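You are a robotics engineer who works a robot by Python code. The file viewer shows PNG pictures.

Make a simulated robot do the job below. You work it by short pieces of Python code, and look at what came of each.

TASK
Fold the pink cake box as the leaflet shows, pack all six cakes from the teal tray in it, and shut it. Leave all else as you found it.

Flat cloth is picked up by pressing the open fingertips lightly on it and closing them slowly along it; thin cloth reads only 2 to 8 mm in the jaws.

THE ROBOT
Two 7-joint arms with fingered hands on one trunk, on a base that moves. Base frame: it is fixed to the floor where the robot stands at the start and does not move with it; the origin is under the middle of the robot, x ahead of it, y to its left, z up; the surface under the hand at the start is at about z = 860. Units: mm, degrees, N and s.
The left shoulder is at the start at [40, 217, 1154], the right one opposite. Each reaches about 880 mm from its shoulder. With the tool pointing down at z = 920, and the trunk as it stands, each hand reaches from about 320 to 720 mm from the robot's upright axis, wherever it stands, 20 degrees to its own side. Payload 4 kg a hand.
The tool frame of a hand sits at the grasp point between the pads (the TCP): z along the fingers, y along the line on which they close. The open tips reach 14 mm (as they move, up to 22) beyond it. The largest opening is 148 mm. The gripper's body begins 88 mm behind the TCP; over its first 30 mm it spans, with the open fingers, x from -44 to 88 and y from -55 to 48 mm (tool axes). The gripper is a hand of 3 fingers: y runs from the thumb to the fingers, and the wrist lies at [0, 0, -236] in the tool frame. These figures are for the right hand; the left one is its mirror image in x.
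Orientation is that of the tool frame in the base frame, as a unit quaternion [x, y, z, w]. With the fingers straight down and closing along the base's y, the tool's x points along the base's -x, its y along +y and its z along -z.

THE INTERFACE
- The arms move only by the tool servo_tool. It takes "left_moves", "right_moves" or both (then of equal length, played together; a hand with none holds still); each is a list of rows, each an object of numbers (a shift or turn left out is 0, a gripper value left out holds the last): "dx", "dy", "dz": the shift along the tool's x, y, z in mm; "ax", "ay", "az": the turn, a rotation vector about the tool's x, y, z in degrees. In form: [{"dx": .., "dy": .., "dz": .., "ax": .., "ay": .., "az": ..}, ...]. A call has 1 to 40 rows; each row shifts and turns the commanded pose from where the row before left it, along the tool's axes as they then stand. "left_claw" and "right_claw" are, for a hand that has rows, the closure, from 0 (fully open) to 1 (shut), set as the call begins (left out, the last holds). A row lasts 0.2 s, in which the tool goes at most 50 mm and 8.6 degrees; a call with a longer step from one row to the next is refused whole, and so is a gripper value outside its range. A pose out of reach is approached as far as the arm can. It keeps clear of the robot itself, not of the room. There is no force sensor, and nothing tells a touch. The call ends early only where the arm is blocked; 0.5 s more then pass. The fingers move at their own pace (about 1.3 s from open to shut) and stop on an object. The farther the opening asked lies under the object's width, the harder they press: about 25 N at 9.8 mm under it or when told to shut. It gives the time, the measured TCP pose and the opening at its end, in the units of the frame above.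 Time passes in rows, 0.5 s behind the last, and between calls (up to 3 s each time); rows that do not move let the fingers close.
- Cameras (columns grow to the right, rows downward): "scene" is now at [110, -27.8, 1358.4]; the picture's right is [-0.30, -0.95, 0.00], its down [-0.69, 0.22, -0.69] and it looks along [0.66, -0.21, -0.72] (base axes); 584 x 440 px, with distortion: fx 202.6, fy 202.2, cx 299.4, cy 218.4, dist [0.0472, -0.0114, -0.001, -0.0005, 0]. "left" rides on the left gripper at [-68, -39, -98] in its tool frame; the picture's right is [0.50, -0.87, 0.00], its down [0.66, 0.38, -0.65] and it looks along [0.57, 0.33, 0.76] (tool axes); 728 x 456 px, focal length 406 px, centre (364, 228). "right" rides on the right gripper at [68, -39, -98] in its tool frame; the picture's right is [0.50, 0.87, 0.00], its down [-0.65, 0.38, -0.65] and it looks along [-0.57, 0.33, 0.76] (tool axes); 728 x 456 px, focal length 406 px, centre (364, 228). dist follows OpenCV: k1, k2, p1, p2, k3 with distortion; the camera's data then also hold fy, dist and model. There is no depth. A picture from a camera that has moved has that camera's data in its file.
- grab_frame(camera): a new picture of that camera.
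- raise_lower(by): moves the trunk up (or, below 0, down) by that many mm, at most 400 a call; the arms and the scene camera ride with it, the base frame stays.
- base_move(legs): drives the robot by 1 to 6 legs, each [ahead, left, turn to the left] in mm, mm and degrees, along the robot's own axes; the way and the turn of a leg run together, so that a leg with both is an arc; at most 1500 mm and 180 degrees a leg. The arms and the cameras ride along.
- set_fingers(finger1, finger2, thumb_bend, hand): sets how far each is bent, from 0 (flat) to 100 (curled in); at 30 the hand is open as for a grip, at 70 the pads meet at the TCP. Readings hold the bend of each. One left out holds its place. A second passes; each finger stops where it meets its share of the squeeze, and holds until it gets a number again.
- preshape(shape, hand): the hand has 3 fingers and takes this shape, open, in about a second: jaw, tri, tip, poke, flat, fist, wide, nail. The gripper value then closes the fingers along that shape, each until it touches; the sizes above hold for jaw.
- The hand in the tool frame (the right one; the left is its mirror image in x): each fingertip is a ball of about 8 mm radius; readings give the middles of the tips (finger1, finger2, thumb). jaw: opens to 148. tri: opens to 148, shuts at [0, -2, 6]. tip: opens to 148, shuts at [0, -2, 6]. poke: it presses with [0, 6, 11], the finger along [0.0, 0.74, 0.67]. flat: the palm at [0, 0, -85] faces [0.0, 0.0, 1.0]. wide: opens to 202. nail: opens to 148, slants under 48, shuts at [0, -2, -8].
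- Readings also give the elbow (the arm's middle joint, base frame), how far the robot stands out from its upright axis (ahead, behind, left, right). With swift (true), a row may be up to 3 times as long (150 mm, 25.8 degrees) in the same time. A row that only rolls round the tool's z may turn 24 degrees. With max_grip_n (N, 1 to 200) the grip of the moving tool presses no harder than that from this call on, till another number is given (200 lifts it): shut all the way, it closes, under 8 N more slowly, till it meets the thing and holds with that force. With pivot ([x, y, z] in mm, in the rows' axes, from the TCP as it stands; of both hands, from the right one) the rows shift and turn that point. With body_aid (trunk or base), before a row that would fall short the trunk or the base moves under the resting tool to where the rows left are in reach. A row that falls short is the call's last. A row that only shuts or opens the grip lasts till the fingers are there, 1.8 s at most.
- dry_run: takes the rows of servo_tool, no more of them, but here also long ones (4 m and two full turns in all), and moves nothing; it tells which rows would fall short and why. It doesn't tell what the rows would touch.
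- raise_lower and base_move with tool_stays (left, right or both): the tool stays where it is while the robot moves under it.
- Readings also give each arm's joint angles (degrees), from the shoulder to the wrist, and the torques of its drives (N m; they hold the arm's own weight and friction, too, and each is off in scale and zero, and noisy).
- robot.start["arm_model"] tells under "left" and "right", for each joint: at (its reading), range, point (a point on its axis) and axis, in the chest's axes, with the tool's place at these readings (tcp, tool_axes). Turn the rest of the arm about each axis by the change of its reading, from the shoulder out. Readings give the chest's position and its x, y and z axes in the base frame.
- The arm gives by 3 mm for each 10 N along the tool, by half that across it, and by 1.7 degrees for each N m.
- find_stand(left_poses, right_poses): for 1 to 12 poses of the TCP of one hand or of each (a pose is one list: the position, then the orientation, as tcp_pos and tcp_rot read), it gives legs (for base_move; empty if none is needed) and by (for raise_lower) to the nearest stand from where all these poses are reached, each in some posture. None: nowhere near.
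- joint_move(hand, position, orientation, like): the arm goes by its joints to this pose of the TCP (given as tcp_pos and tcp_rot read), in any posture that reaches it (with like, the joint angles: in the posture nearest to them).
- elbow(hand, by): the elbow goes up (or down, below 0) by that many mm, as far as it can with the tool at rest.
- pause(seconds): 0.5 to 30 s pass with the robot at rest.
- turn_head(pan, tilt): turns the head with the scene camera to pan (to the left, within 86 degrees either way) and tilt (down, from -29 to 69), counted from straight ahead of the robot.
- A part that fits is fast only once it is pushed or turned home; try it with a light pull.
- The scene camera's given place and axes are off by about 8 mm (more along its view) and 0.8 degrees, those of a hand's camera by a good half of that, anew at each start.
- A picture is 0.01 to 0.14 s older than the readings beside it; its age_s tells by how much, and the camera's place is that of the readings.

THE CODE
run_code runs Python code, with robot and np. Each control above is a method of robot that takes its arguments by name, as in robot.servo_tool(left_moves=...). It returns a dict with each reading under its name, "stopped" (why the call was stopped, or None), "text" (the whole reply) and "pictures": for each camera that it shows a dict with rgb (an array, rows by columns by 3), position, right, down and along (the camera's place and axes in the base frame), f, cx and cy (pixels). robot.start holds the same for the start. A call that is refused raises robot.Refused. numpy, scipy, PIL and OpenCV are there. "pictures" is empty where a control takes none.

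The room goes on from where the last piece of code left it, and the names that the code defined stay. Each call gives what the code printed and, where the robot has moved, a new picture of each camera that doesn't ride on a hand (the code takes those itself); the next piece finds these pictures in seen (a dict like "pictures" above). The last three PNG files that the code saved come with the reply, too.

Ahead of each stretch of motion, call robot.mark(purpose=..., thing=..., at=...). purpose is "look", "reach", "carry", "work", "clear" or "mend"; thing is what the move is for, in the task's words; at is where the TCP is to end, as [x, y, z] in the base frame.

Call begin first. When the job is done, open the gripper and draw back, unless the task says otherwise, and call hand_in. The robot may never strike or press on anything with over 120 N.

Request:
begin()

```text
The code runs in /workdir/runs/start0.
t: 0.0
left_tcp_pos: [521.0, 92.6, 998.3]
left_tcp_rot: [0.0, 1.0, 0.0, -0.002]
left_width: 147.8
left_shape: jaw
left_bend: [30.0, 30.0, 30.0]
left_fingertips: [[-71.0, 40.6, 5.9], [71.1, 41.3, 6.3], [0.2, -81.5, 6.1]]
left_joint angles: [101.8, 23.7, -93.0, 90.6, -115.8, 111.8, -59.6]
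left_joint torques: [13.97, 0.58, 6.65, -0.56, -0.14, 0.06, 0.04]
left_elbow: [381.2, 336.9, 1223.9]
right_tcp_pos: [375.0, -253.0, 1002.1]
right_tcp_rot: [0.0, 1.0, 0.0, -0.001]
right_width: 147.9
right_shape: jaw
right_bend: [30.0, 30.0, 30.0]
right_fingertips: [[70.9, 40.6, 6.7], [-71.4, 41.3, 6.7], [-0.1, -82.2, 6.8]]
right_joint angles: [94.8, 56.3, -77.3, 128.4, -122.3, 126.5, 118.9]
right_joint torques: [14.61, -0.43, 6.24, -0.73, -0.07, -0.07, -0.01]
right_elbow: [264.6, -503.0, 1177.9]
trunk travel left (down, up): [-325.0, 181.0]
robot x, y, heading: [2.2, -4.3, -0.1]
stands out: [616.0, 276.0, 400.0, 574.0]
chest position: [5.4, -1.2, 1153.0]
chest axes: [[1.0, 0.0, -0.0045], [0.0, 1.0, 0.0009], [0.0045, -0.0009, 1.0]]
head pan, tilt: [-17.6, 45.7]
at 0 s; pictures: scene
```

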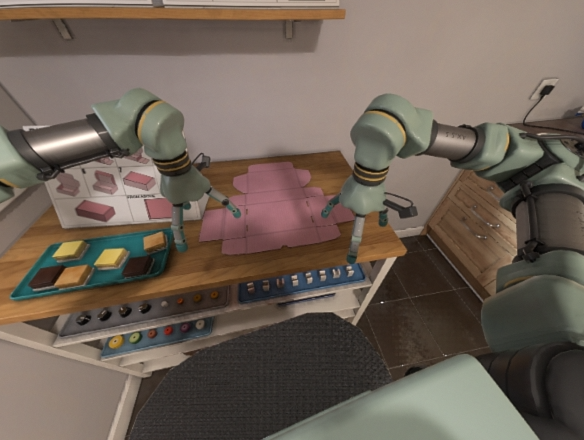

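```python
from PIL import Image
import cv2, json
print(robot.start.keys())
print(robot.start['text'][:200])
def save(p,name,scale=1,crop=None):
    im=Image.fromarray(p['rgb'])
    if crop: im=im.crop(crop)
    if scale!=1: im=im.resize((int(im.width*scale),int(im.height*scale)),Image.LANCZOS)
    im.save(name)
P={}
for c in ['scene','left','right']:
    r=robot.grab_frame(camera=c)
    P[c]=r['pictures'][c]
    print(c,{k:v for k,v in P[c].items() if k!='rgb'})
save(P['scene'],'s.png',3)
save(P['left'],'l.png',2)
save(P['right'],'r.png',2)
print(robot.start['arm_model'])
```

```text
dict_keys(['stopped', 'text', 't', 'left_tcp_pos', 'left_tcp_rot', 'left_width', 'left_shape', 'left_bend', 'left_fingertips', 'left_joint angles', 'left_joint torques', 'left_elbow', 'right_tcp_pos', 'right_tcp_rot', 'right_width', 'right_shape', 'right_bend', 'right_fingertips', 'right_joint angles', 'right_joint torques', 'right_elbow', 'trunk travel left (down, up)', 'robot x, y, heading', 'stands out', 'chest position', 'chest axes', 'head pan, tilt', 'pictures', 'arm_model'])
t: 0.0
left_tcp_pos: [521.0, 92.6, 998.3]
left_tcp_rot: [0.0, 1.0, 0.0, -0.002]
left_width: 147.8
left_shape: jaw
left_bend: [30.0, 30.0, 30.0]
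left_fingertips: [[-71.0, 40.6, 5.9], [71.1, 41.3, 6.3],
scene {'position': array([ 110. ,  -27.8, 1358.4]), 'right': array([-3.019e-01, -9.533e-01,  5.000e-04]), 'down': array([-0.6859,  0.2168, -0.6946]), 'along': array([ 0.6621, -0.21  , -0.7193]), 'f': 202.6, 'cx': 299.4, 'cy': 218.4, 'fy': 202.2, 'dist': array([ 0.0472, -0.0114, -0.001 , -0.0005,  0.    ]), 'model': 'radial', 'age_s': 0.073}
left {'position': array([ 589.9,   51.9, 1094.8]), 'right': array([-4.994e-01, -8.663e-01, -2.000e-04]), 'down': array([-0.6551,  0.3775,  0.6545]), 'along': array([-0.5671,  0.327 , -0.756 ]), 'f': 405.6, 'cx': 364.0, 'cy': 228.0, 'age_s': 0.094}
right {'position': array([ 307.5, -291.3, 1101.3]), 'right': array([-5.002e-01,  8.659e-01,  8.000e-04]), 'down': array([0.6562, 0.3784, 0.6529]), 'along': array([ 0.565 ,  0.3271, -0.7574]), 'f': 405.6, 'cx': 364.0, 'cy': 228.0, 'age_s': 0.077}
{'left': {'at': [101.78, 23.72, -92.96, 90.62, -115.81, 111.79, -59.62], 'range': [[-66.0, 170.0], [-23.0, 147.0], [-147.0, 147.0], [2.0, 144.0], [-164.0, 164.0], [-164.0, 164.0], [-172.0, 172.0]], 'point': [[34.8, 147.4, 0.9], [34.8, 217.6, 0.8], [132.9, 261.7, 21.7], [373.9, 337.1, 71.4], [436.0, 267.3, 80.0], [510.4, 93.7, 86.1], [510.8, 93.7, 31.1]], 'axis': [[0.0, -1.0, 0.0009], [-0.2086, 0.0009, 0.978], [-0.8954, -0.4025, -0.1906], [0.188, 0.0464, -0.9811], [-0.3939, 0.9186, -0.0321], [0.4334, 0.7479, 0.5027], [-0.0076, 0.001, 1.0]], 'slides': [False, False, False, False, False, False, False], 'tcp': [512.2, 93.5, -149.6], 'tool_axes': [[-1.0, -0.0009, -0.0076], [-0.0008, 1.0, -0.001], [0.0076, -0.001, -1.0]]}, 'right': {'at': [94.83, 56.29, -77.28, 128.4, -122.28, 126.48, 118.87], 'range': [[-66.0, 170.0], [-23.0, 147.0], [-147.0, 147.0], [2.0, 144.0], [-164.0, 164.0], [-164.0, 164.0], [-172.0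, 172.0]], 'point': [[34.8, -145.4, 1.1], [34.8, -215.5, 1.2], [95.4, -306.7, 6.7], [260.4, -503.0, 28.2], [312.6, -428.9, 52.3], [364.5, -251.1, 89.5], [364.9, -251.1, 34.5]], 'axis': [[0.0, -1.0, 0.0009], [0.0887, -0.0009, -0.9961], [0.5528, -0.8318, 0.05], [-0.2689, -0.1213, 0.9555], [0.2748, 0.9411, 0.1968], [-0.414, 0.7578, -0.5043], [0.008, -0.0011, -1.0]], 'slides': [False, False, False, False, False, False, False], 'tcp': [366.4, -251.3, -146.2], 'tool_axes': [[-1.0, 0.0, -0.008], [0.0, 1.0, -0.0011], [0.008, -0.0011, -1.0]]}}
at 0 s; pictures: s.png, l.png, r.png
```

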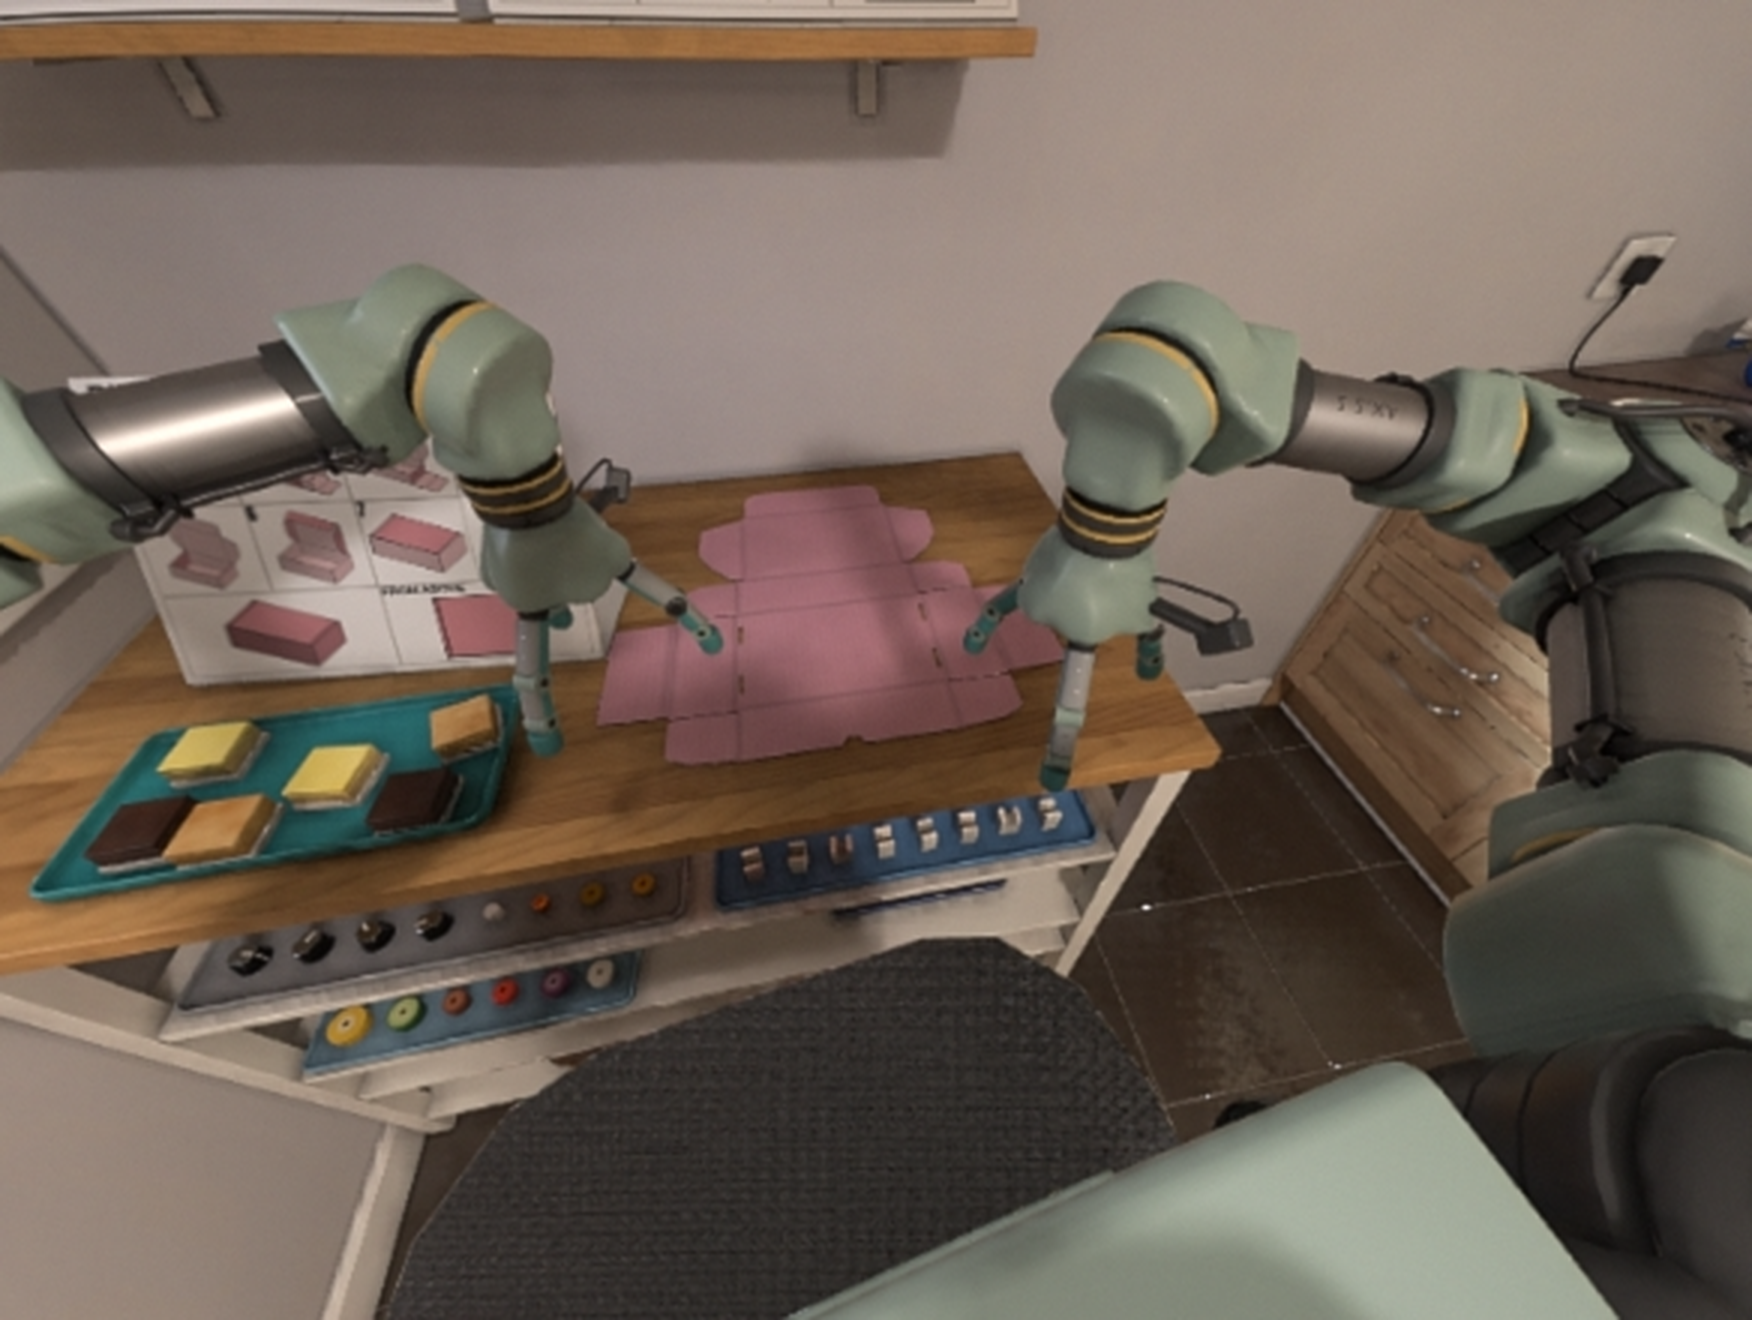

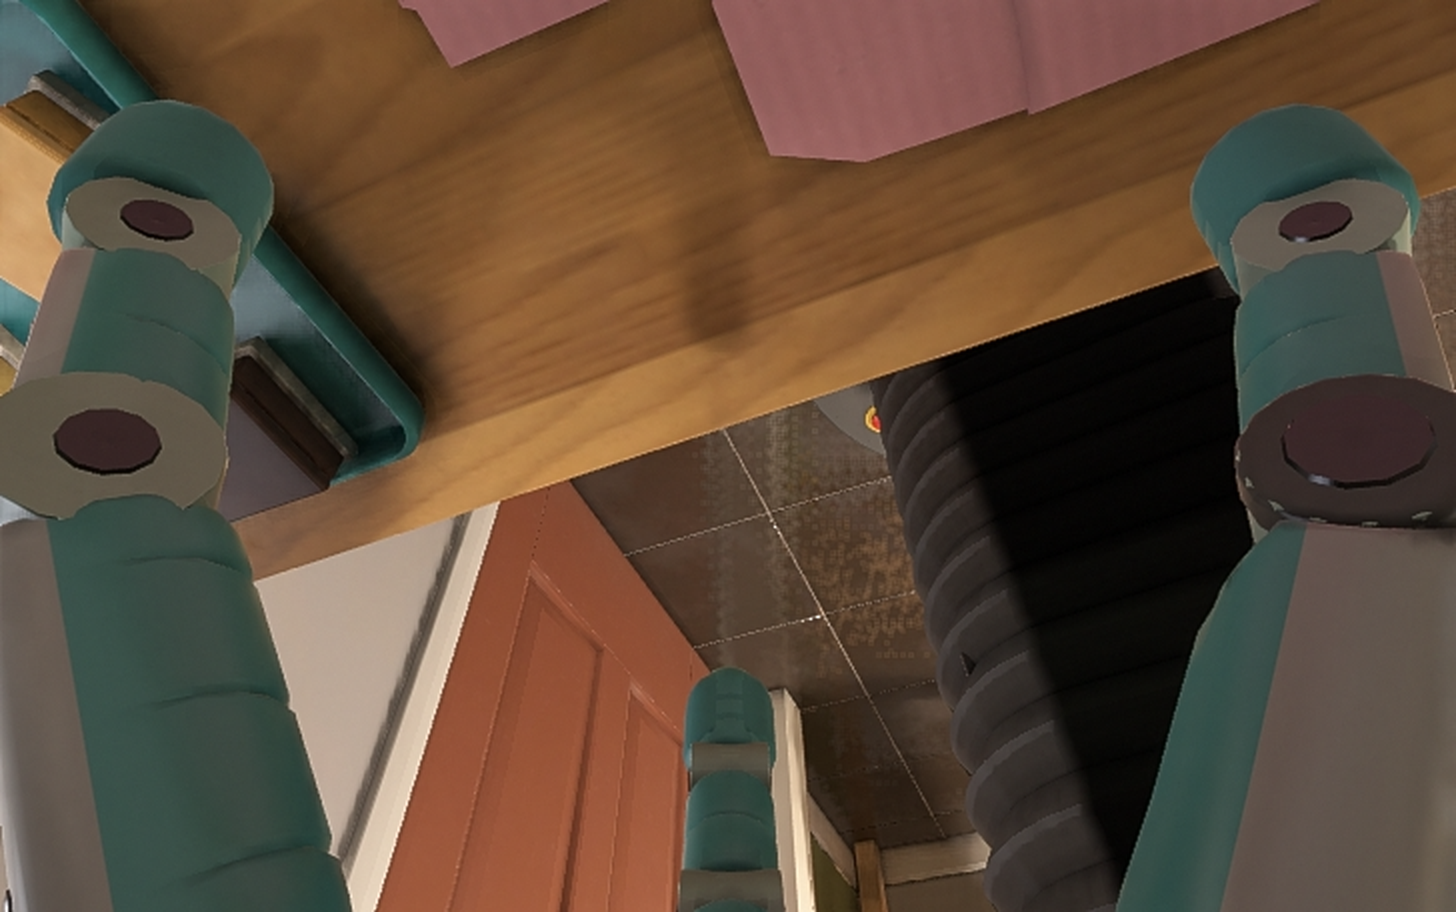

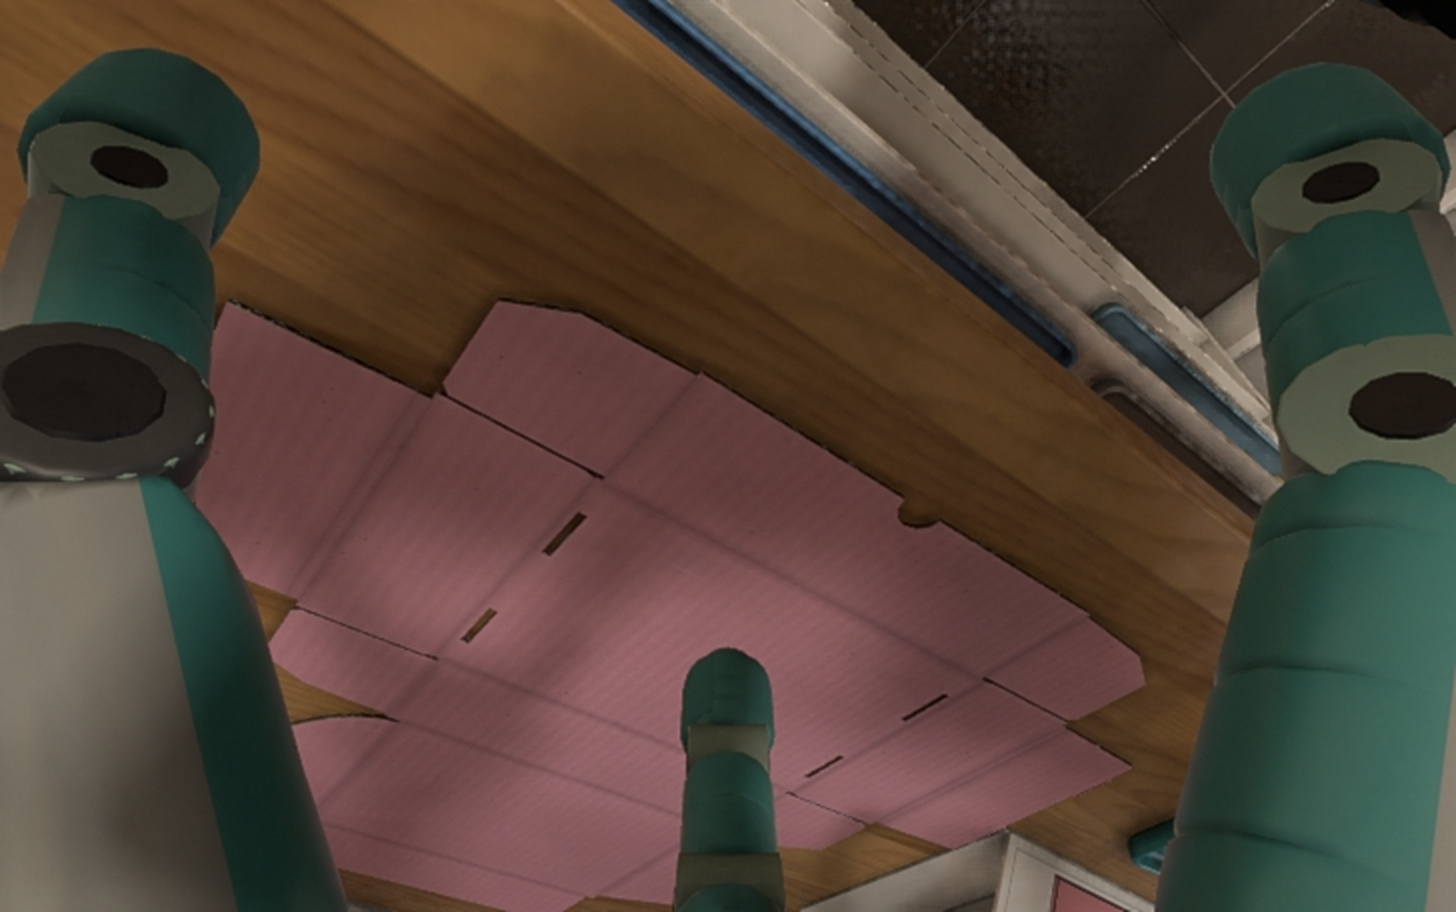

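```python
from scipy.spatial.transform import Rotation as Rot
def proj(p,X):
    X=np.asarray(X,float); d=X-p['position']
    z=d@p['along']; x=(d@p['right'])/z; y=(d@p['down'])/z
    if 'dist' in p and p['dist'] is not None:
        k1,k2,p1,p2,k3=p['dist']; r2=x*x+y*y; k=1+k1*r2+k2*r2*r2+k3*r2**3
        x,y=x*k+2*p1*x*y+p2*(r2+2*x*x), y*k+p1*(r2+2*y*y)+2*p2*x*y
    fy=p.get('fy',p['f'])
    return np.stack([p['cx']+p['f']*x,p['cy']+fy*y],-1),z
def ray(p,u,v):
    fy=p.get('fy',p['f'])
    x=(u-p['cx'])/p['f']; y=(v-p['cy'])/fy
    if 'dist' in p and p['dist'] is not None:
        K=np.array([[p['f'],0,p['cx']],[0,fy,p['cy']],[0,0,1]])
        x,y=cv2.undistortPointsIter(np.array([[[u,v]]],float),K,np.array(p['dist']),None,None,(3,50,1e-9))[0,0]
    d=p['along']+x*p['right']+y*p['down']
    return d/np.linalg.norm(d)
def onz(p,u,v,z):
    d=ray(p,u,v); return p['position']+d*(z-p['position'][2])/d[2]
def ortho(p,z,x0,x1,y0,y1,s=2,grid=50,name=None):
    # image up = +x, left=+y
    xs=np.arange(x1,x0,-1/s); ys=np.arange(y1,y0,-1/s)
    Y,X=np.meshgrid(ys,xs)
    uv,zz=proj(p,np.stack([X,Y,np.full_like(X,z)],-1))
    uv[zz<1]=-10
    im=cv2.remap(p['rgb'],uv[...,0].astype('f4'),uv[...,1].astype('f4'),cv2.INTER_CUBIC)
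    im=np.ascontiguousarray(im)
    if grid:
        for x in range(int(np.ceil(x0/grid)*grid),int(x1),grid):
            r=int((x1-x)*s); cv2.line(im,(0,r),(10,r),(255,255,0),1); cv2.putText(im,str(x),(12,r+4),0,0.45,(255,255,0),1)
            for y in range(int(np.ceil(y0/grid)*grid),int(y1),grid):
                c=int((y1-y)*s); cv2.drawMarker(im,(c,r),(255,255,0),0,5,1)
        for y in range(int(np.ceil(y0/grid)*grid),int(y1),grid):
            c=int((y1-y)*s); cv2.putText(im,str(y),(c-14,14),0,0.45,(255,255,0),1)
    if name: Image.fromarray(im).save(name)
    return im
ortho(P['scene'],860,250,950,-600,700,1.2,name='o.png')
ortho(P['right'],860,300,900,-500,200,2,name='o2.png')
save(P['scene'],'s.png',7,(10,110,220,240))
```

```text
at 0 s; pictures: o.png, o2.png, s.png
```

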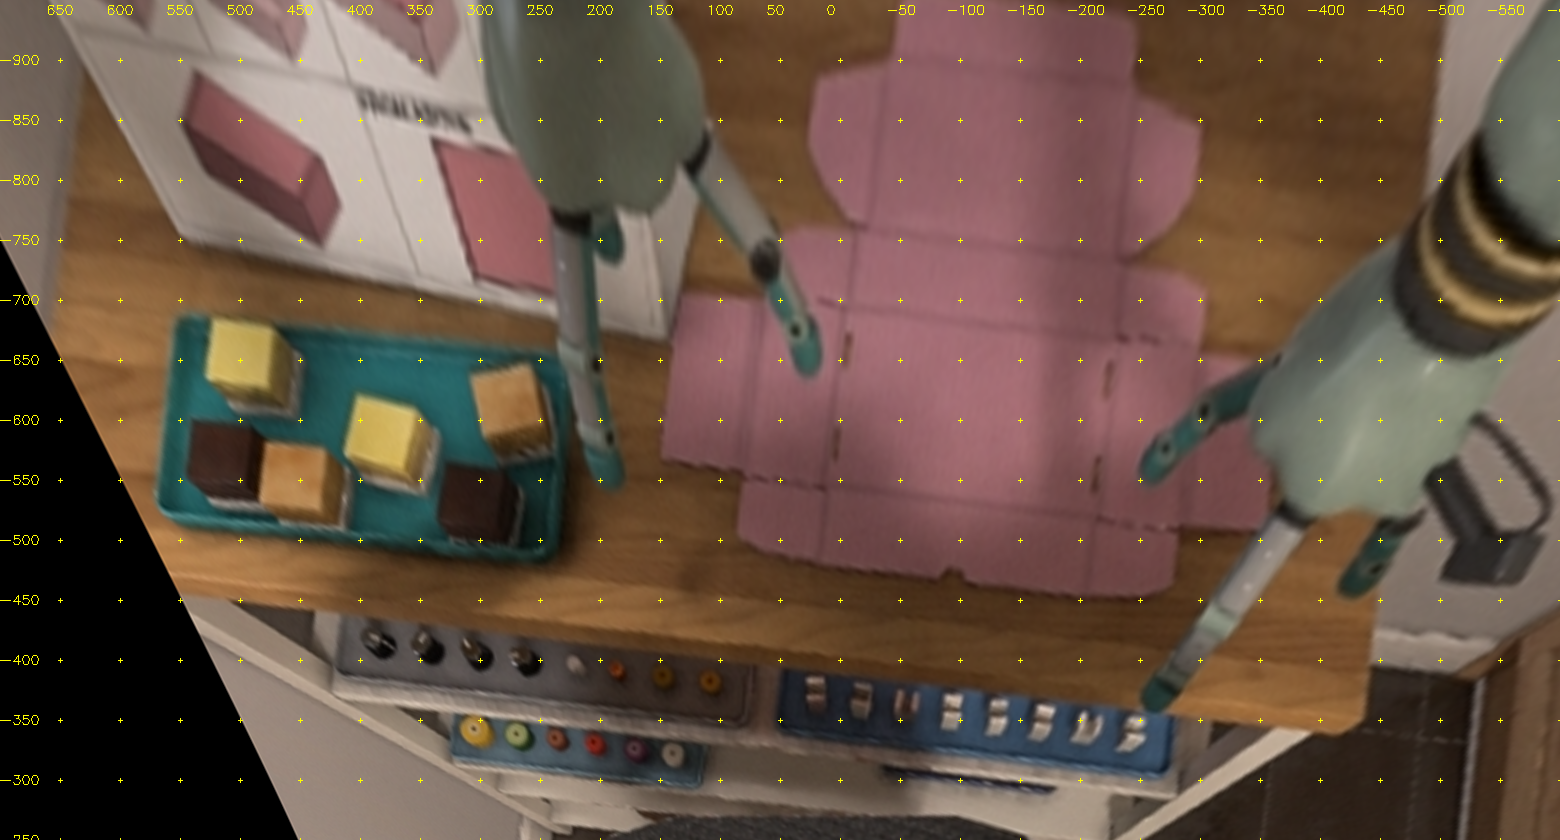

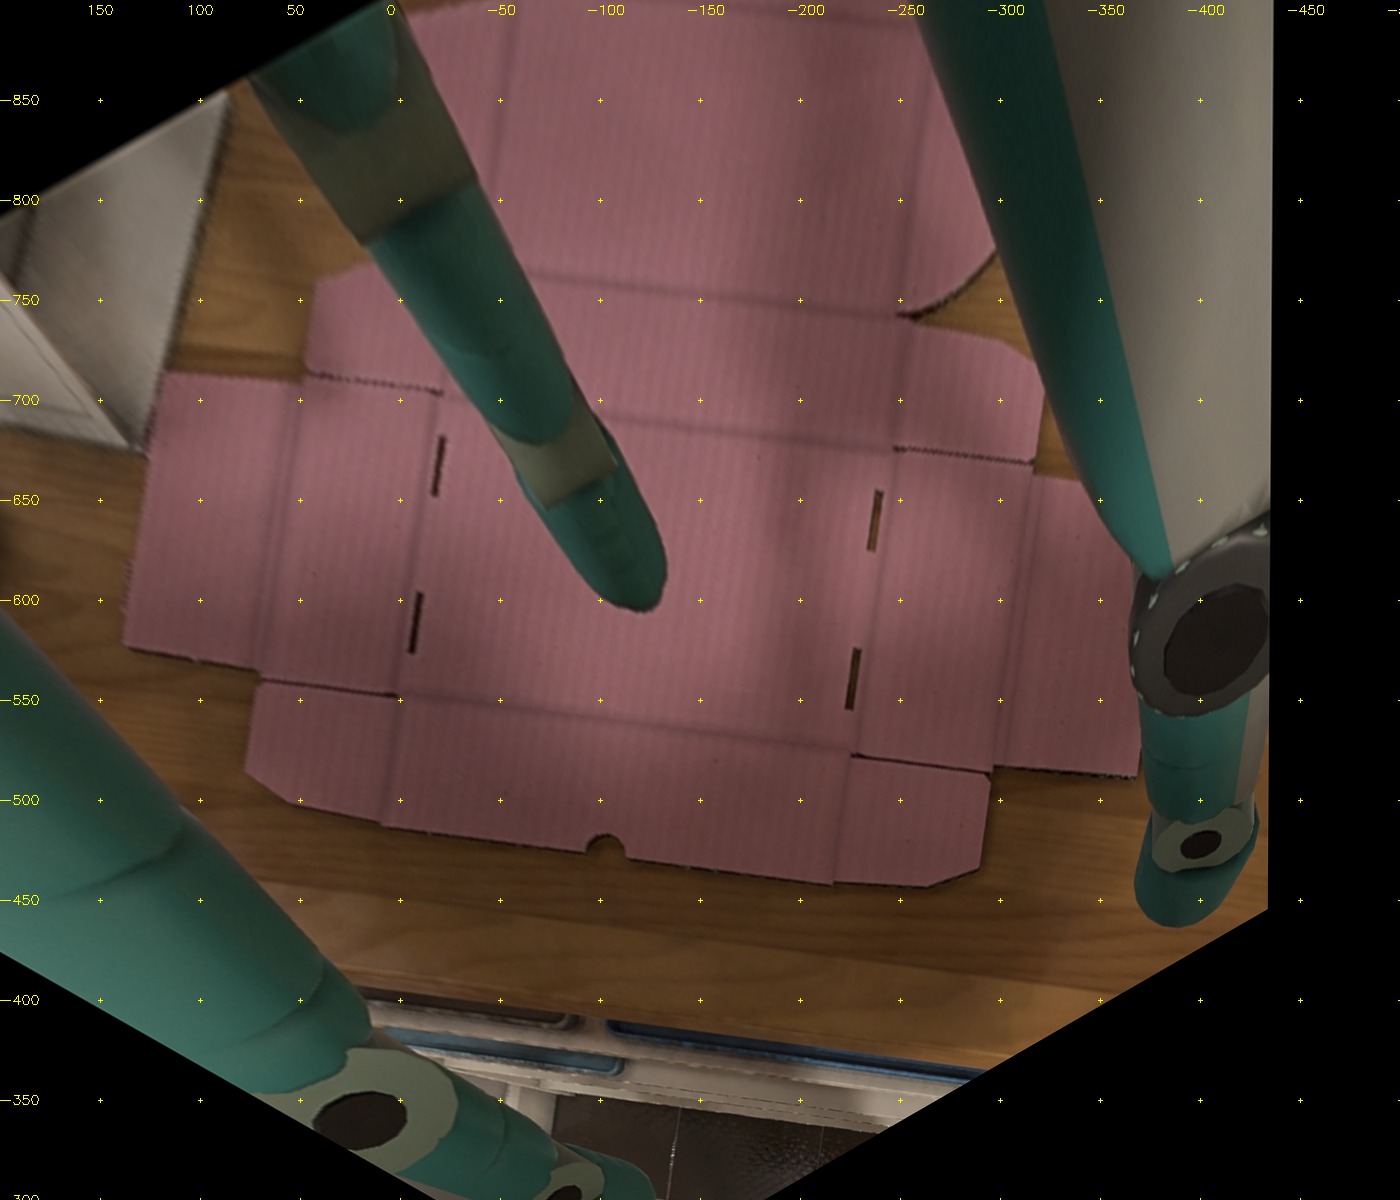

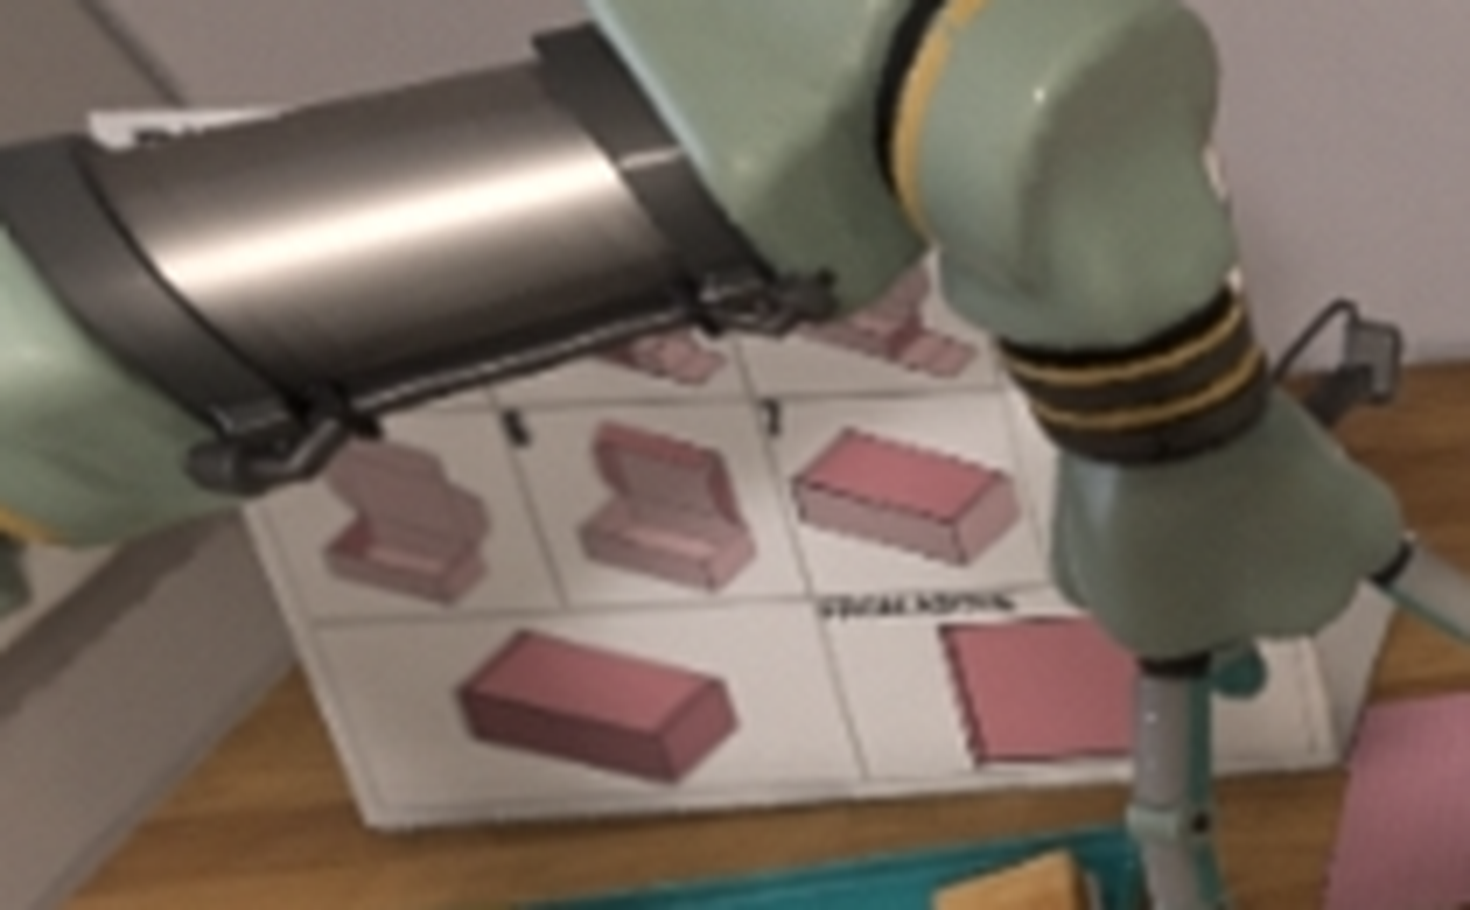

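```python
robot.mark(purpose="look",thing="leaflet",at=[521,93,998])
r=robot.turn_head(pan=8,tilt=15)
print(r['text'])
p=robot.grab_frame(camera='scene')['pictures']['scene']
P['scene2']=p
save(p,'s.png',3)
```

```text
t: 1.4
left_tcp_pos: [521.2, 92.4, 997.9]
left_tcp_rot: [-0.001, 1.0, 0.001, -0.002]
left_width: 147.8
left_shape: jaw
left_bend: [30.0, 30.0, 30.0]
left_fingertips: [[-71.0, 40.6, 5.9], [71.1, 41.3, 6.3], [0.2, -81.5, 6.1]]
left_joint angles: [101.8, 23.6, -93.0, 90.5, -115.8, 111.8, -59.7]
left_joint torques: [13.81, 0.0, 6.89, -0.73, -0.04, 0.02, 0.05]
left_elbow: [383.0, 338.1, 1224.0]
right_tcp_pos: [374.8, -253.2, 1002.3]
right_tcp_rot: [0.0, 1.0, 0.001, -0.001]
right_width: 147.9
right_shape: jaw
right_bend: [30.0, 30.0, 30.0]
right_fingertips: [[70.9, 40.6, 6.7], [-71.4, 41.3, 6.7], [-0.1, -82.2, 6.8]]
right_joint angles: [94.8, 56.4, -77.2, 128.4, -122.2, 126.5, 118.8]
right_joint torques: [14.86, 0.04, 6.42, -0.68, -0.05, -0.04, 0.07]
right_elbow: [264.3, -501.2, 1180.1]
trunk travel left (down, up): [-325.0, 181.0]
robot x, y, heading: [2.2, -4.3, -0.1]
stands out: [616.0, 276.0, 400.0, 574.0]
chest position: [5.4, -1.2, 1153.0]
chest axes: [[1.0, 0.0, -0.0045], [0.0, 1.0, 0.0009], [0.0045, -0.0009, 1.0]]
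head pan, tilt: [8.0, 15.0]
at 1 s; pictures: scene, s.png
```

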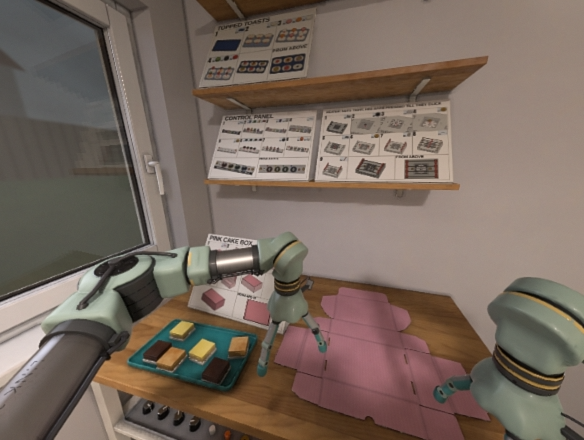

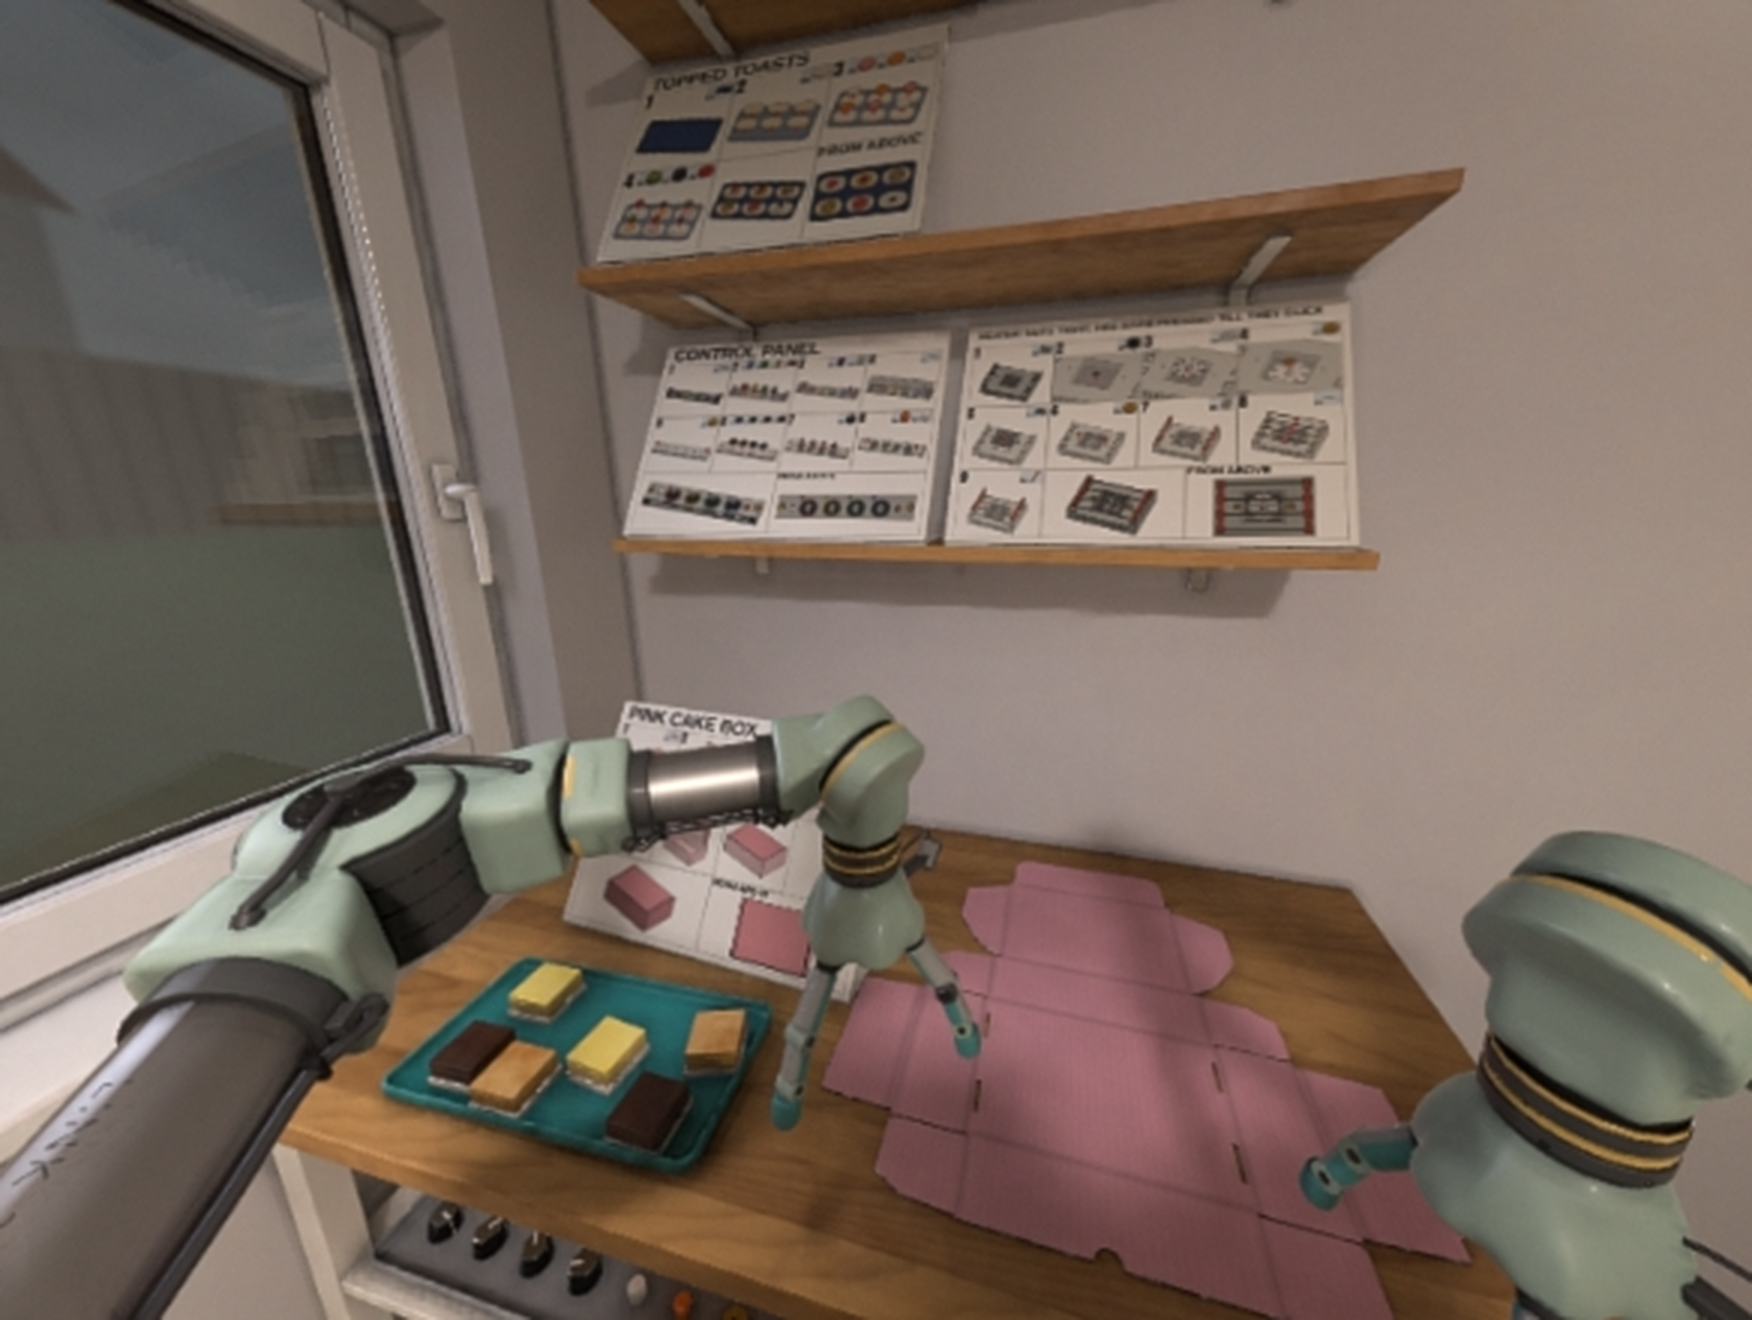

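```python
p=P['scene']
bl=onz(p,186/3,685/3,860); br=onz(p,606/3,658/3,860)
print(bl,br)
e=(br-bl)/np.linalg.norm(br-bl)
d=ray(p,68/3,378/3); t=((bl-p['position'])@e)/(d@e); tl=p['position']+t*d
print('tl',tl)
p=P['scene2']
bl2=onz(p,563/3,918/3,860); br2=onz(p,850/3,1001/3,860); print(bl2,br2)
d=ray(p,626/3,701/3); t=((bl2-p['position'])@e)/(d@e); print(p['position']+t*d)

# ---- motion helpers
S={'last':r}
CMD={}
def pose_of(r,h): return np.array(r[h+'_tcp_pos'],float), Rot.from_quat(r[h+'_tcp_rot'])
for h in ['left','right']: CMD[h]=pose_of(r,h)
def interp(p0,R0,p1,R1,n,ease=False):
    out=[]; rv=(R0.inv()*R1).as_rotvec()
    for i in range(1,n+1):
        s=i/n
        if ease: s=0.5*s+0.5*(0.5-0.5*np.cos(np.pi*s))
        out.append((p0+(p1-p0)*s, R0*Rot.from_rotvec(rv*s)))
    return out
def nsteps(p0,R0,p1,R1,v,w):
    return max(1,int(np.ceil(max(np.linalg.norm(p1-p0)/v,np.degrees((R0.inv()*R1).magnitude())/w)-1e-6)))
def path(start,wps,v=35,w=6.5):
    out=[]; p0,R0=start
    for wp in wps:
        p1,R1=np.array(wp[0],float),wp[1]
        vv=wp[2] if len(wp)>2 else v
        out+=interp(p0,R0,p1,R1,nsteps(p0,R0,p1,R1,vv,w)); p0,R0=p1,R1
    return out
def rows_of(start,poses):
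    rows=[]; p0,R0=start
    for p1,R1 in poses:
        d=R0.inv().apply(p1-p0); a=np.degrees((R0.inv()*R1).as_rotvec())
        rows.append(dict(dx=float(d[0]),dy=float(d[1]),dz=float(d[2]),ax=float(a[0]),ay=float(a[1]),az=float(a[2])))
        p0,R0=p1,R1
    return rows
def dry(left=None,right=None,start=None):
    kw={}
    if left: kw['left_moves']=rows_of(CMD['left'],left)
    if right: kw['right_moves']=rows_of(CMD['right'],right)
    if left and right:
        n=max(len(left),len(right))
        for k in kw: kw[k]+= [dict(dx=0.)]*(n-len(kw[k]))
    rr=robot.dry_run(**kw); print(rr['text']); return rr
CAM={'left':dict(pos=np.array([-68,-39,-98.]),right=np.array([0.5,-0.866,0]),down=np.array([0.655,0.378,-0.654]),along=np.array([0.567,0.327,0.756]))}
def camR(right,down,along): return Rot.from_matrix(np.stack([right,down,along],1))
Rc=camR(CAM['left']['right'],CAM['left']['down'],CAM['left']['along'])
def look_pose(C,T,roll=0):
    a=np.array(T,float)-C; a/=np.linalg.norm(a)
    rt=np.cross(a,[0,0,1]); rt/=np.linalg.norm(rt); dn=np.cross(a,rt)
    # hand camera picture is upside down when the camera rides on top of the hand
    Rw=camR(-rt,-dn,a)*Rot.from_euler('z',roll,degrees=True)
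    R=Rw*Rc.inv(); return np.array(C)-R.apply(CAM['left']['pos']),R
for roll in [-30,0,30]:
    pp,RR=look_pose(np.array([420,300,1130.]),[750,345,1010],roll)
    print(roll,pp,RR.as_matrix().T.round(2),np.degrees((CMD['left'][1].inv()*RR).magnitude()))
```

```text
[750.40238751 548.65109463 860.        ] [663.23792417 140.73725565 860.        ]
tl [ 897.93463653  517.12588494 1114.07735234]
[759.49184925 550.49106405 860.        ] [674.64505679 144.8766179  860.        ]
[ 903.42332116  519.73528107 1114.83613159]
-30 [ 535.75417207  313.51942643 1083.44683944] [[ 0.53  0.84  0.11]
 [ 0.64 -0.48  0.6 ]
 [ 0.56 -0.25 -0.79]] 127.8161150620541
0 [ 535.2396132   315.92283811 1082.93308193] [[ 0.68  0.6   0.42]
 [ 0.55 -0.8   0.24]
 [ 0.49  0.07 -0.87]] 143.60972590174794
30 [ 535.16868253  318.33091857 1083.64105276] [[ 0.79  0.21  0.58]
 [ 0.4  -0.89 -0.21]
 [ 0.47  0.39 -0.79]] 161.18953162235107
at 1 s; pictures: none, as the robot has not moved
```

```python
from scipy.optimize import least_squares
AM=robot.start['arm_model']
def chest(r): return np.array(r['chest position'],float), np.array(r['chest axes'],float).T
def fk(h,q,r=None):
    r=r or S['last']; m=AM[h]; c,A=chest(r)
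    R=np.eye(3); t=np.zeros(3); pts=[]
    for i in range(7):
        ax=np.array(m['axis'][i]); ax/=np.linalg.norm(ax); pt=np.array(m['point'][i])
        pts.append(c+A@(R@pt+t))
        Ri=Rot.from_rotvec(ax*np.radians(q[i]-m['at'][i])).as_matrix()
        t=R@(pt-Ri@pt)+t; R=R@Ri
    return c+A@(R@np.array(m['tcp'])+t), Rot.from_matrix(A@R@np.array(m['tool_axes']).T), np.array(pts)
def ik(h,p,R,q0,r=None,wq=0.02):
    lo,hi=np.array(AM[h]['range']).T; q0=np.clip(np.array(q0,float),lo+1,hi-1)
    def f(q):
        pp,RR,_=fk(h,q,r); return np.r_[pp-p,np.degrees((RR*R.inv()).as_rotvec())*4,wq*(q-q0)]
    s=least_squares(f,q0,bounds=(lo,hi)); return s.x,np.linalg.norm(s.fun[:6])
def ik_path(h,poses,q0=None,r=None,every=3):
    q=np.array(q0 if q0 is not None else S['last'][h+'_joint angles'])
    for i,(p,R) in enumerate(poses):
        q,e=ik(h,p,R,q,r)
        if i%every==0 or i==len(poses)-1: print(i,q.round(0),round(e,1),fk(h,q,r)[2][3].round(0))
    return q
print(fk('left',r['left_joint angles'])[0],fk('right',r['right_joint angles'])[0])
def look_pose(C,T,roll=0,h='left'):
    C=np.array(C,float)
    a=np.array(T,float)-C; a/=np.linalg.norm(a)
    rt=np.cross(a,[0,0,1]); rt/=np.linalg.norm(rt); dn=np.cross(a,rt)
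    Rw=camR(rt,dn,a)*Rot.from_euler('z',roll,degrees=True)
    R=Rw*Rc.inv(); return C-R.apply(CAM['left']['pos']),R
for roll in [-90,-60,-30,0,30,60,90,120,150,180,210]:
    pp,RR=look_pose([470,300,1140.],[770,335,990],roll)
    print('roll',roll,pp.round(),RR.as_matrix().T[2].round(2),np.degrees((CMD['left'][1].inv()*RR).magnitude()).round())
    ik_path('left',path(CMD['left'],[(pp,RR)],60,15),every=100)
```

```text
[ 517.15275909   91.87897662 1001.18824245] [ 370.79889452 -252.78401782 1005.10174446]
roll -90 [ 581.  318. 1084.] [ 0.6   0.73 -0.34] 158.0
0 [ 100.   30.  -89.   98. -121.  108.  -44.] 0.0 [ 367.  371. 1212.]
10 [ 126.   22. -140.  114. -163.  119.  110.] 0.0 [ 333.  336. 1338.]
roll -60 [ 582.  317. 1087.] [ 0.75  0.66 -0.04] 139.0
0 [ 100.   30.  -89.  100. -123.  108.  -45.] 0.0 [ 365.  375. 1213.]
9 [ 129.   15. -147.  116. -164.  117.   96.] 52.0 [ 335.  293. 1357.]
roll -30 [ 583.  315. 1088.] [0.89 0.43 0.17] 123.0
0 [ 101.   31.  -89.  102. -124.  107.  -46.] 0.0 [ 363.  379. 1214.]
8 [ 133.   15. -147.  119. -164.  111.   74.] 117.0 [ 320.  292. 1378.]
roll 0 [ 584.  313. 1089.] [0.96 0.11 0.25] 109.0
0 [ 101.   32.  -90.  103. -125.  106.  -49.] 0.0 [ 361.  382. 1216.]
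7 [  31.  -23.   40.  127. -164.   65. -131.] 2.8 [235.  91. 870.]
roll 30 [ 584.  311. 1088.] [ 0.96 -0.22  0.17] 100.0
0 [ 102.   32.  -91.  104. -125.  105.  -52.] 0.0 [ 359.  386. 1219.]
6 [  17.   24.   11.  124. -153.   49. -105.] 0.0 [164. 372. 846.]
roll 60 [ 583.  309. 1086.] [ 0.88 -0.47 -0.04] 98.0
0 [ 102.   31.  -92.  102. -123.  105.  -58.] 0.0 [ 360.  381. 1224.]
6 [  46.   75.  -49.  117. -164.   12.  -53.] 0.0 [ 136.  564. 1088.]
roll 90 [ 582.  308. 1084.] [ 0.75 -0.57 -0.34] 102.0
0 [ 103.   30.  -93.  100. -121.  106.  -64.] 0.0 [ 362.  375. 1228.]
6 [  84.   76.  -81.  109.  -85.   28. -152.] 0.0 [ 155.  564. 1146.]
roll 120 [ 581.  309. 1082.] [ 0.59 -0.5  -0.63] 112.0
0 [ 104.   28.  -95.   96. -119.  108.  -69.] 0.0 [ 367.  362. 1233.]
7 [ 113.   69. -106.  104.  -90.   49. -172.] 10.3 [ 187.  548. 1208.]
roll 150 [ 580.  311. 1080.] [ 0.46 -0.28 -0.84] 127.0
0 [ 104.   26.  -96.   93. -117.  110.  -73.] 0.0 [ 371.  350. 1236.]
8 [ 143.   50. -147.  108.  -92.   43. -172.] 38.3 [ 210.  484. 1337.]
roll 180 [ 579.  313. 1080.] [ 0.38  0.04 -0.92] 144.0
0 [ 105.   24.  -97.   89. -115.  112.  -77.] 0.0 [ 375.  339. 1238.]
9 [ 142.   38. -147.  113. -113.   57. -172.] 63.1 [ 243.  430. 1372.]
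roll 210 [ 579.  315. 1081.] [ 0.38  0.37 -0.84] 163.0
0 [ 105.   22.  -98.   85. -114.  114.  -80.] 0.0 [ 379.  328. 1239.]
10 [ 138.   27. -147.  120. -133.   75. -172.] 95.4 [ 280.  368. 1386.]
at 1 s; pictures: none, as the robot has not moved
```

```python
def Rdown(yaw): return Rot.from_euler('z',yaw,degrees=True)*Rot.from_quat([0,1,0,0])
def tiltR(R,az,ang):
    # swing the fingers toward azimuth az (deg) by ang
    ax=np.array([np.sin(np.radians(az)),-np.cos(np.radians(az)),0]); return Rot.from_rotvec(ax*np.radians(ang))*R
def funpath(f,n):
    return [f(0.5*(i/n)+0.5*(0.5-0.5*np.cos(np.pi*i/n))) for i in range(1,n+1)]
def rows_of(start,poses):
    rows=[]; p0,R0=start
    for p1,R1 in poses:
        d=R0.inv().apply(p1-p0); a=np.degrees((R0.inv()*R1).as_rotvec())
        rows.append(dict(dx=float(d[0]),dy=float(d[1]),dz=float(d[2]),ax=float(a[0]),ay=float(a[1]),az=float(a[2])))
        p0,R0=p1,R1
    return rows
p0=CMD['left'][0]
for yaw,tilt,p1 in [(185,28,[570,330,1030]),(180,30,[580,330,1020])]:
    p1=np.array(p1,float)
    f=lambda s:(p0+(p1-p0)*s, tiltR(Rdown(yaw*s),-12,tilt*s))
    poses=[f(i/24) for i in range(1,25)]
    ik_path('left',poses,every=4)
    pp,RR=poses[-1]
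    cam=dict(position=pp+RR.apply(CAM['left']['pos']),right=RR.apply(CAM['left']['right']),down=RR.apply(CAM['left']['down']),along=RR.apply(CAM['left']['along']),f=405.6,cx=364,cy=228)
    print(cam['position'],cam['along'])
    print(proj(cam,np.array([bl,br,tl,tl+br-bl]))[0].round())
    dry(left=poses)
```

```text
0 [ 101.   25.  -92.   91. -117.  112.  -53.] 0.0 [ 378.  344. 1219.]
4 [  99.   32.  -88.   96. -123.  113.  -24.] 0.0 [ 362.  383. 1206.]
8 [  96.   38.  -83.   99. -129.  114.    3.] 0.0 [ 344.  418. 1189.]
12 [  92.   44.  -76.  102. -135.  115.   29.] 0.0 [ 323.  448. 1170.]
16 [  87.   49.  -68.  104. -139.  116.   54.] 0.0 [ 301.  473. 1149.]
20 [  80.   53.  -59.  104. -143.  115.   79.] 0.0 [ 279.  493. 1128.]
23 [  75.   56.  -51.  103. -145.  114.   98.] 0.0 [ 263.  504. 1112.]
[ 462.60781994  370.63057484 1080.64657985] [ 0.86747887 -0.33460788 -0.36806517]
[[743. -10.]
 [177. 120.]
 [761. 391.]
 [260. 441.]]
every row is in reach
left fingertips at the last pose, as now bent (base frame): [[511.0, 281.0, 1000.0], [636.0, 297.0, 1064.0], [567.0, 411.0, 1015.0]]
0 [ 101.   25.  -92.   91. -117.  112.  -53.] 0.0 [ 378.  344. 1218.]
4 [  99.   32.  -88.   96. -124.  112.  -25.] 0.0 [ 362.  383. 1204.]
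8 [  95.   38.  -83.   99. -130.  113.    2.] 0.0 [ 344.  418. 1187.]
12 [  91.   44.  -76.  102. -135.  114.   27.] 0.0 [ 323.  449. 1166.]
16 [  85.   49.  -68.  104. -140.  113.   52.] 0.0 [ 301.  474. 1144.]
20 [  78.   53.  -59.  104. -143.  111.   76.] 0.0 [ 278.  493. 1121.]
23 [  73.   56.  -51.  103. -145.  109.   95.] 0.0 [ 262.  504. 1104.]
[ 473.84982925  377.10906912 1067.55919317] [ 0.85515039 -0.38824826 -0.3434168 ]
[[776. -67.]
 [175. 131.]
 [814. 373.]
 [286. 446.]]
every row is in reach
left fingertips at the last pose, as now bent (base frame): [[519.0, 287.0, 986.0], [642.0, 291.0, 1056.0], [584.0, 411.0, 1008.0]]
at 1 s; pictures: scene
```

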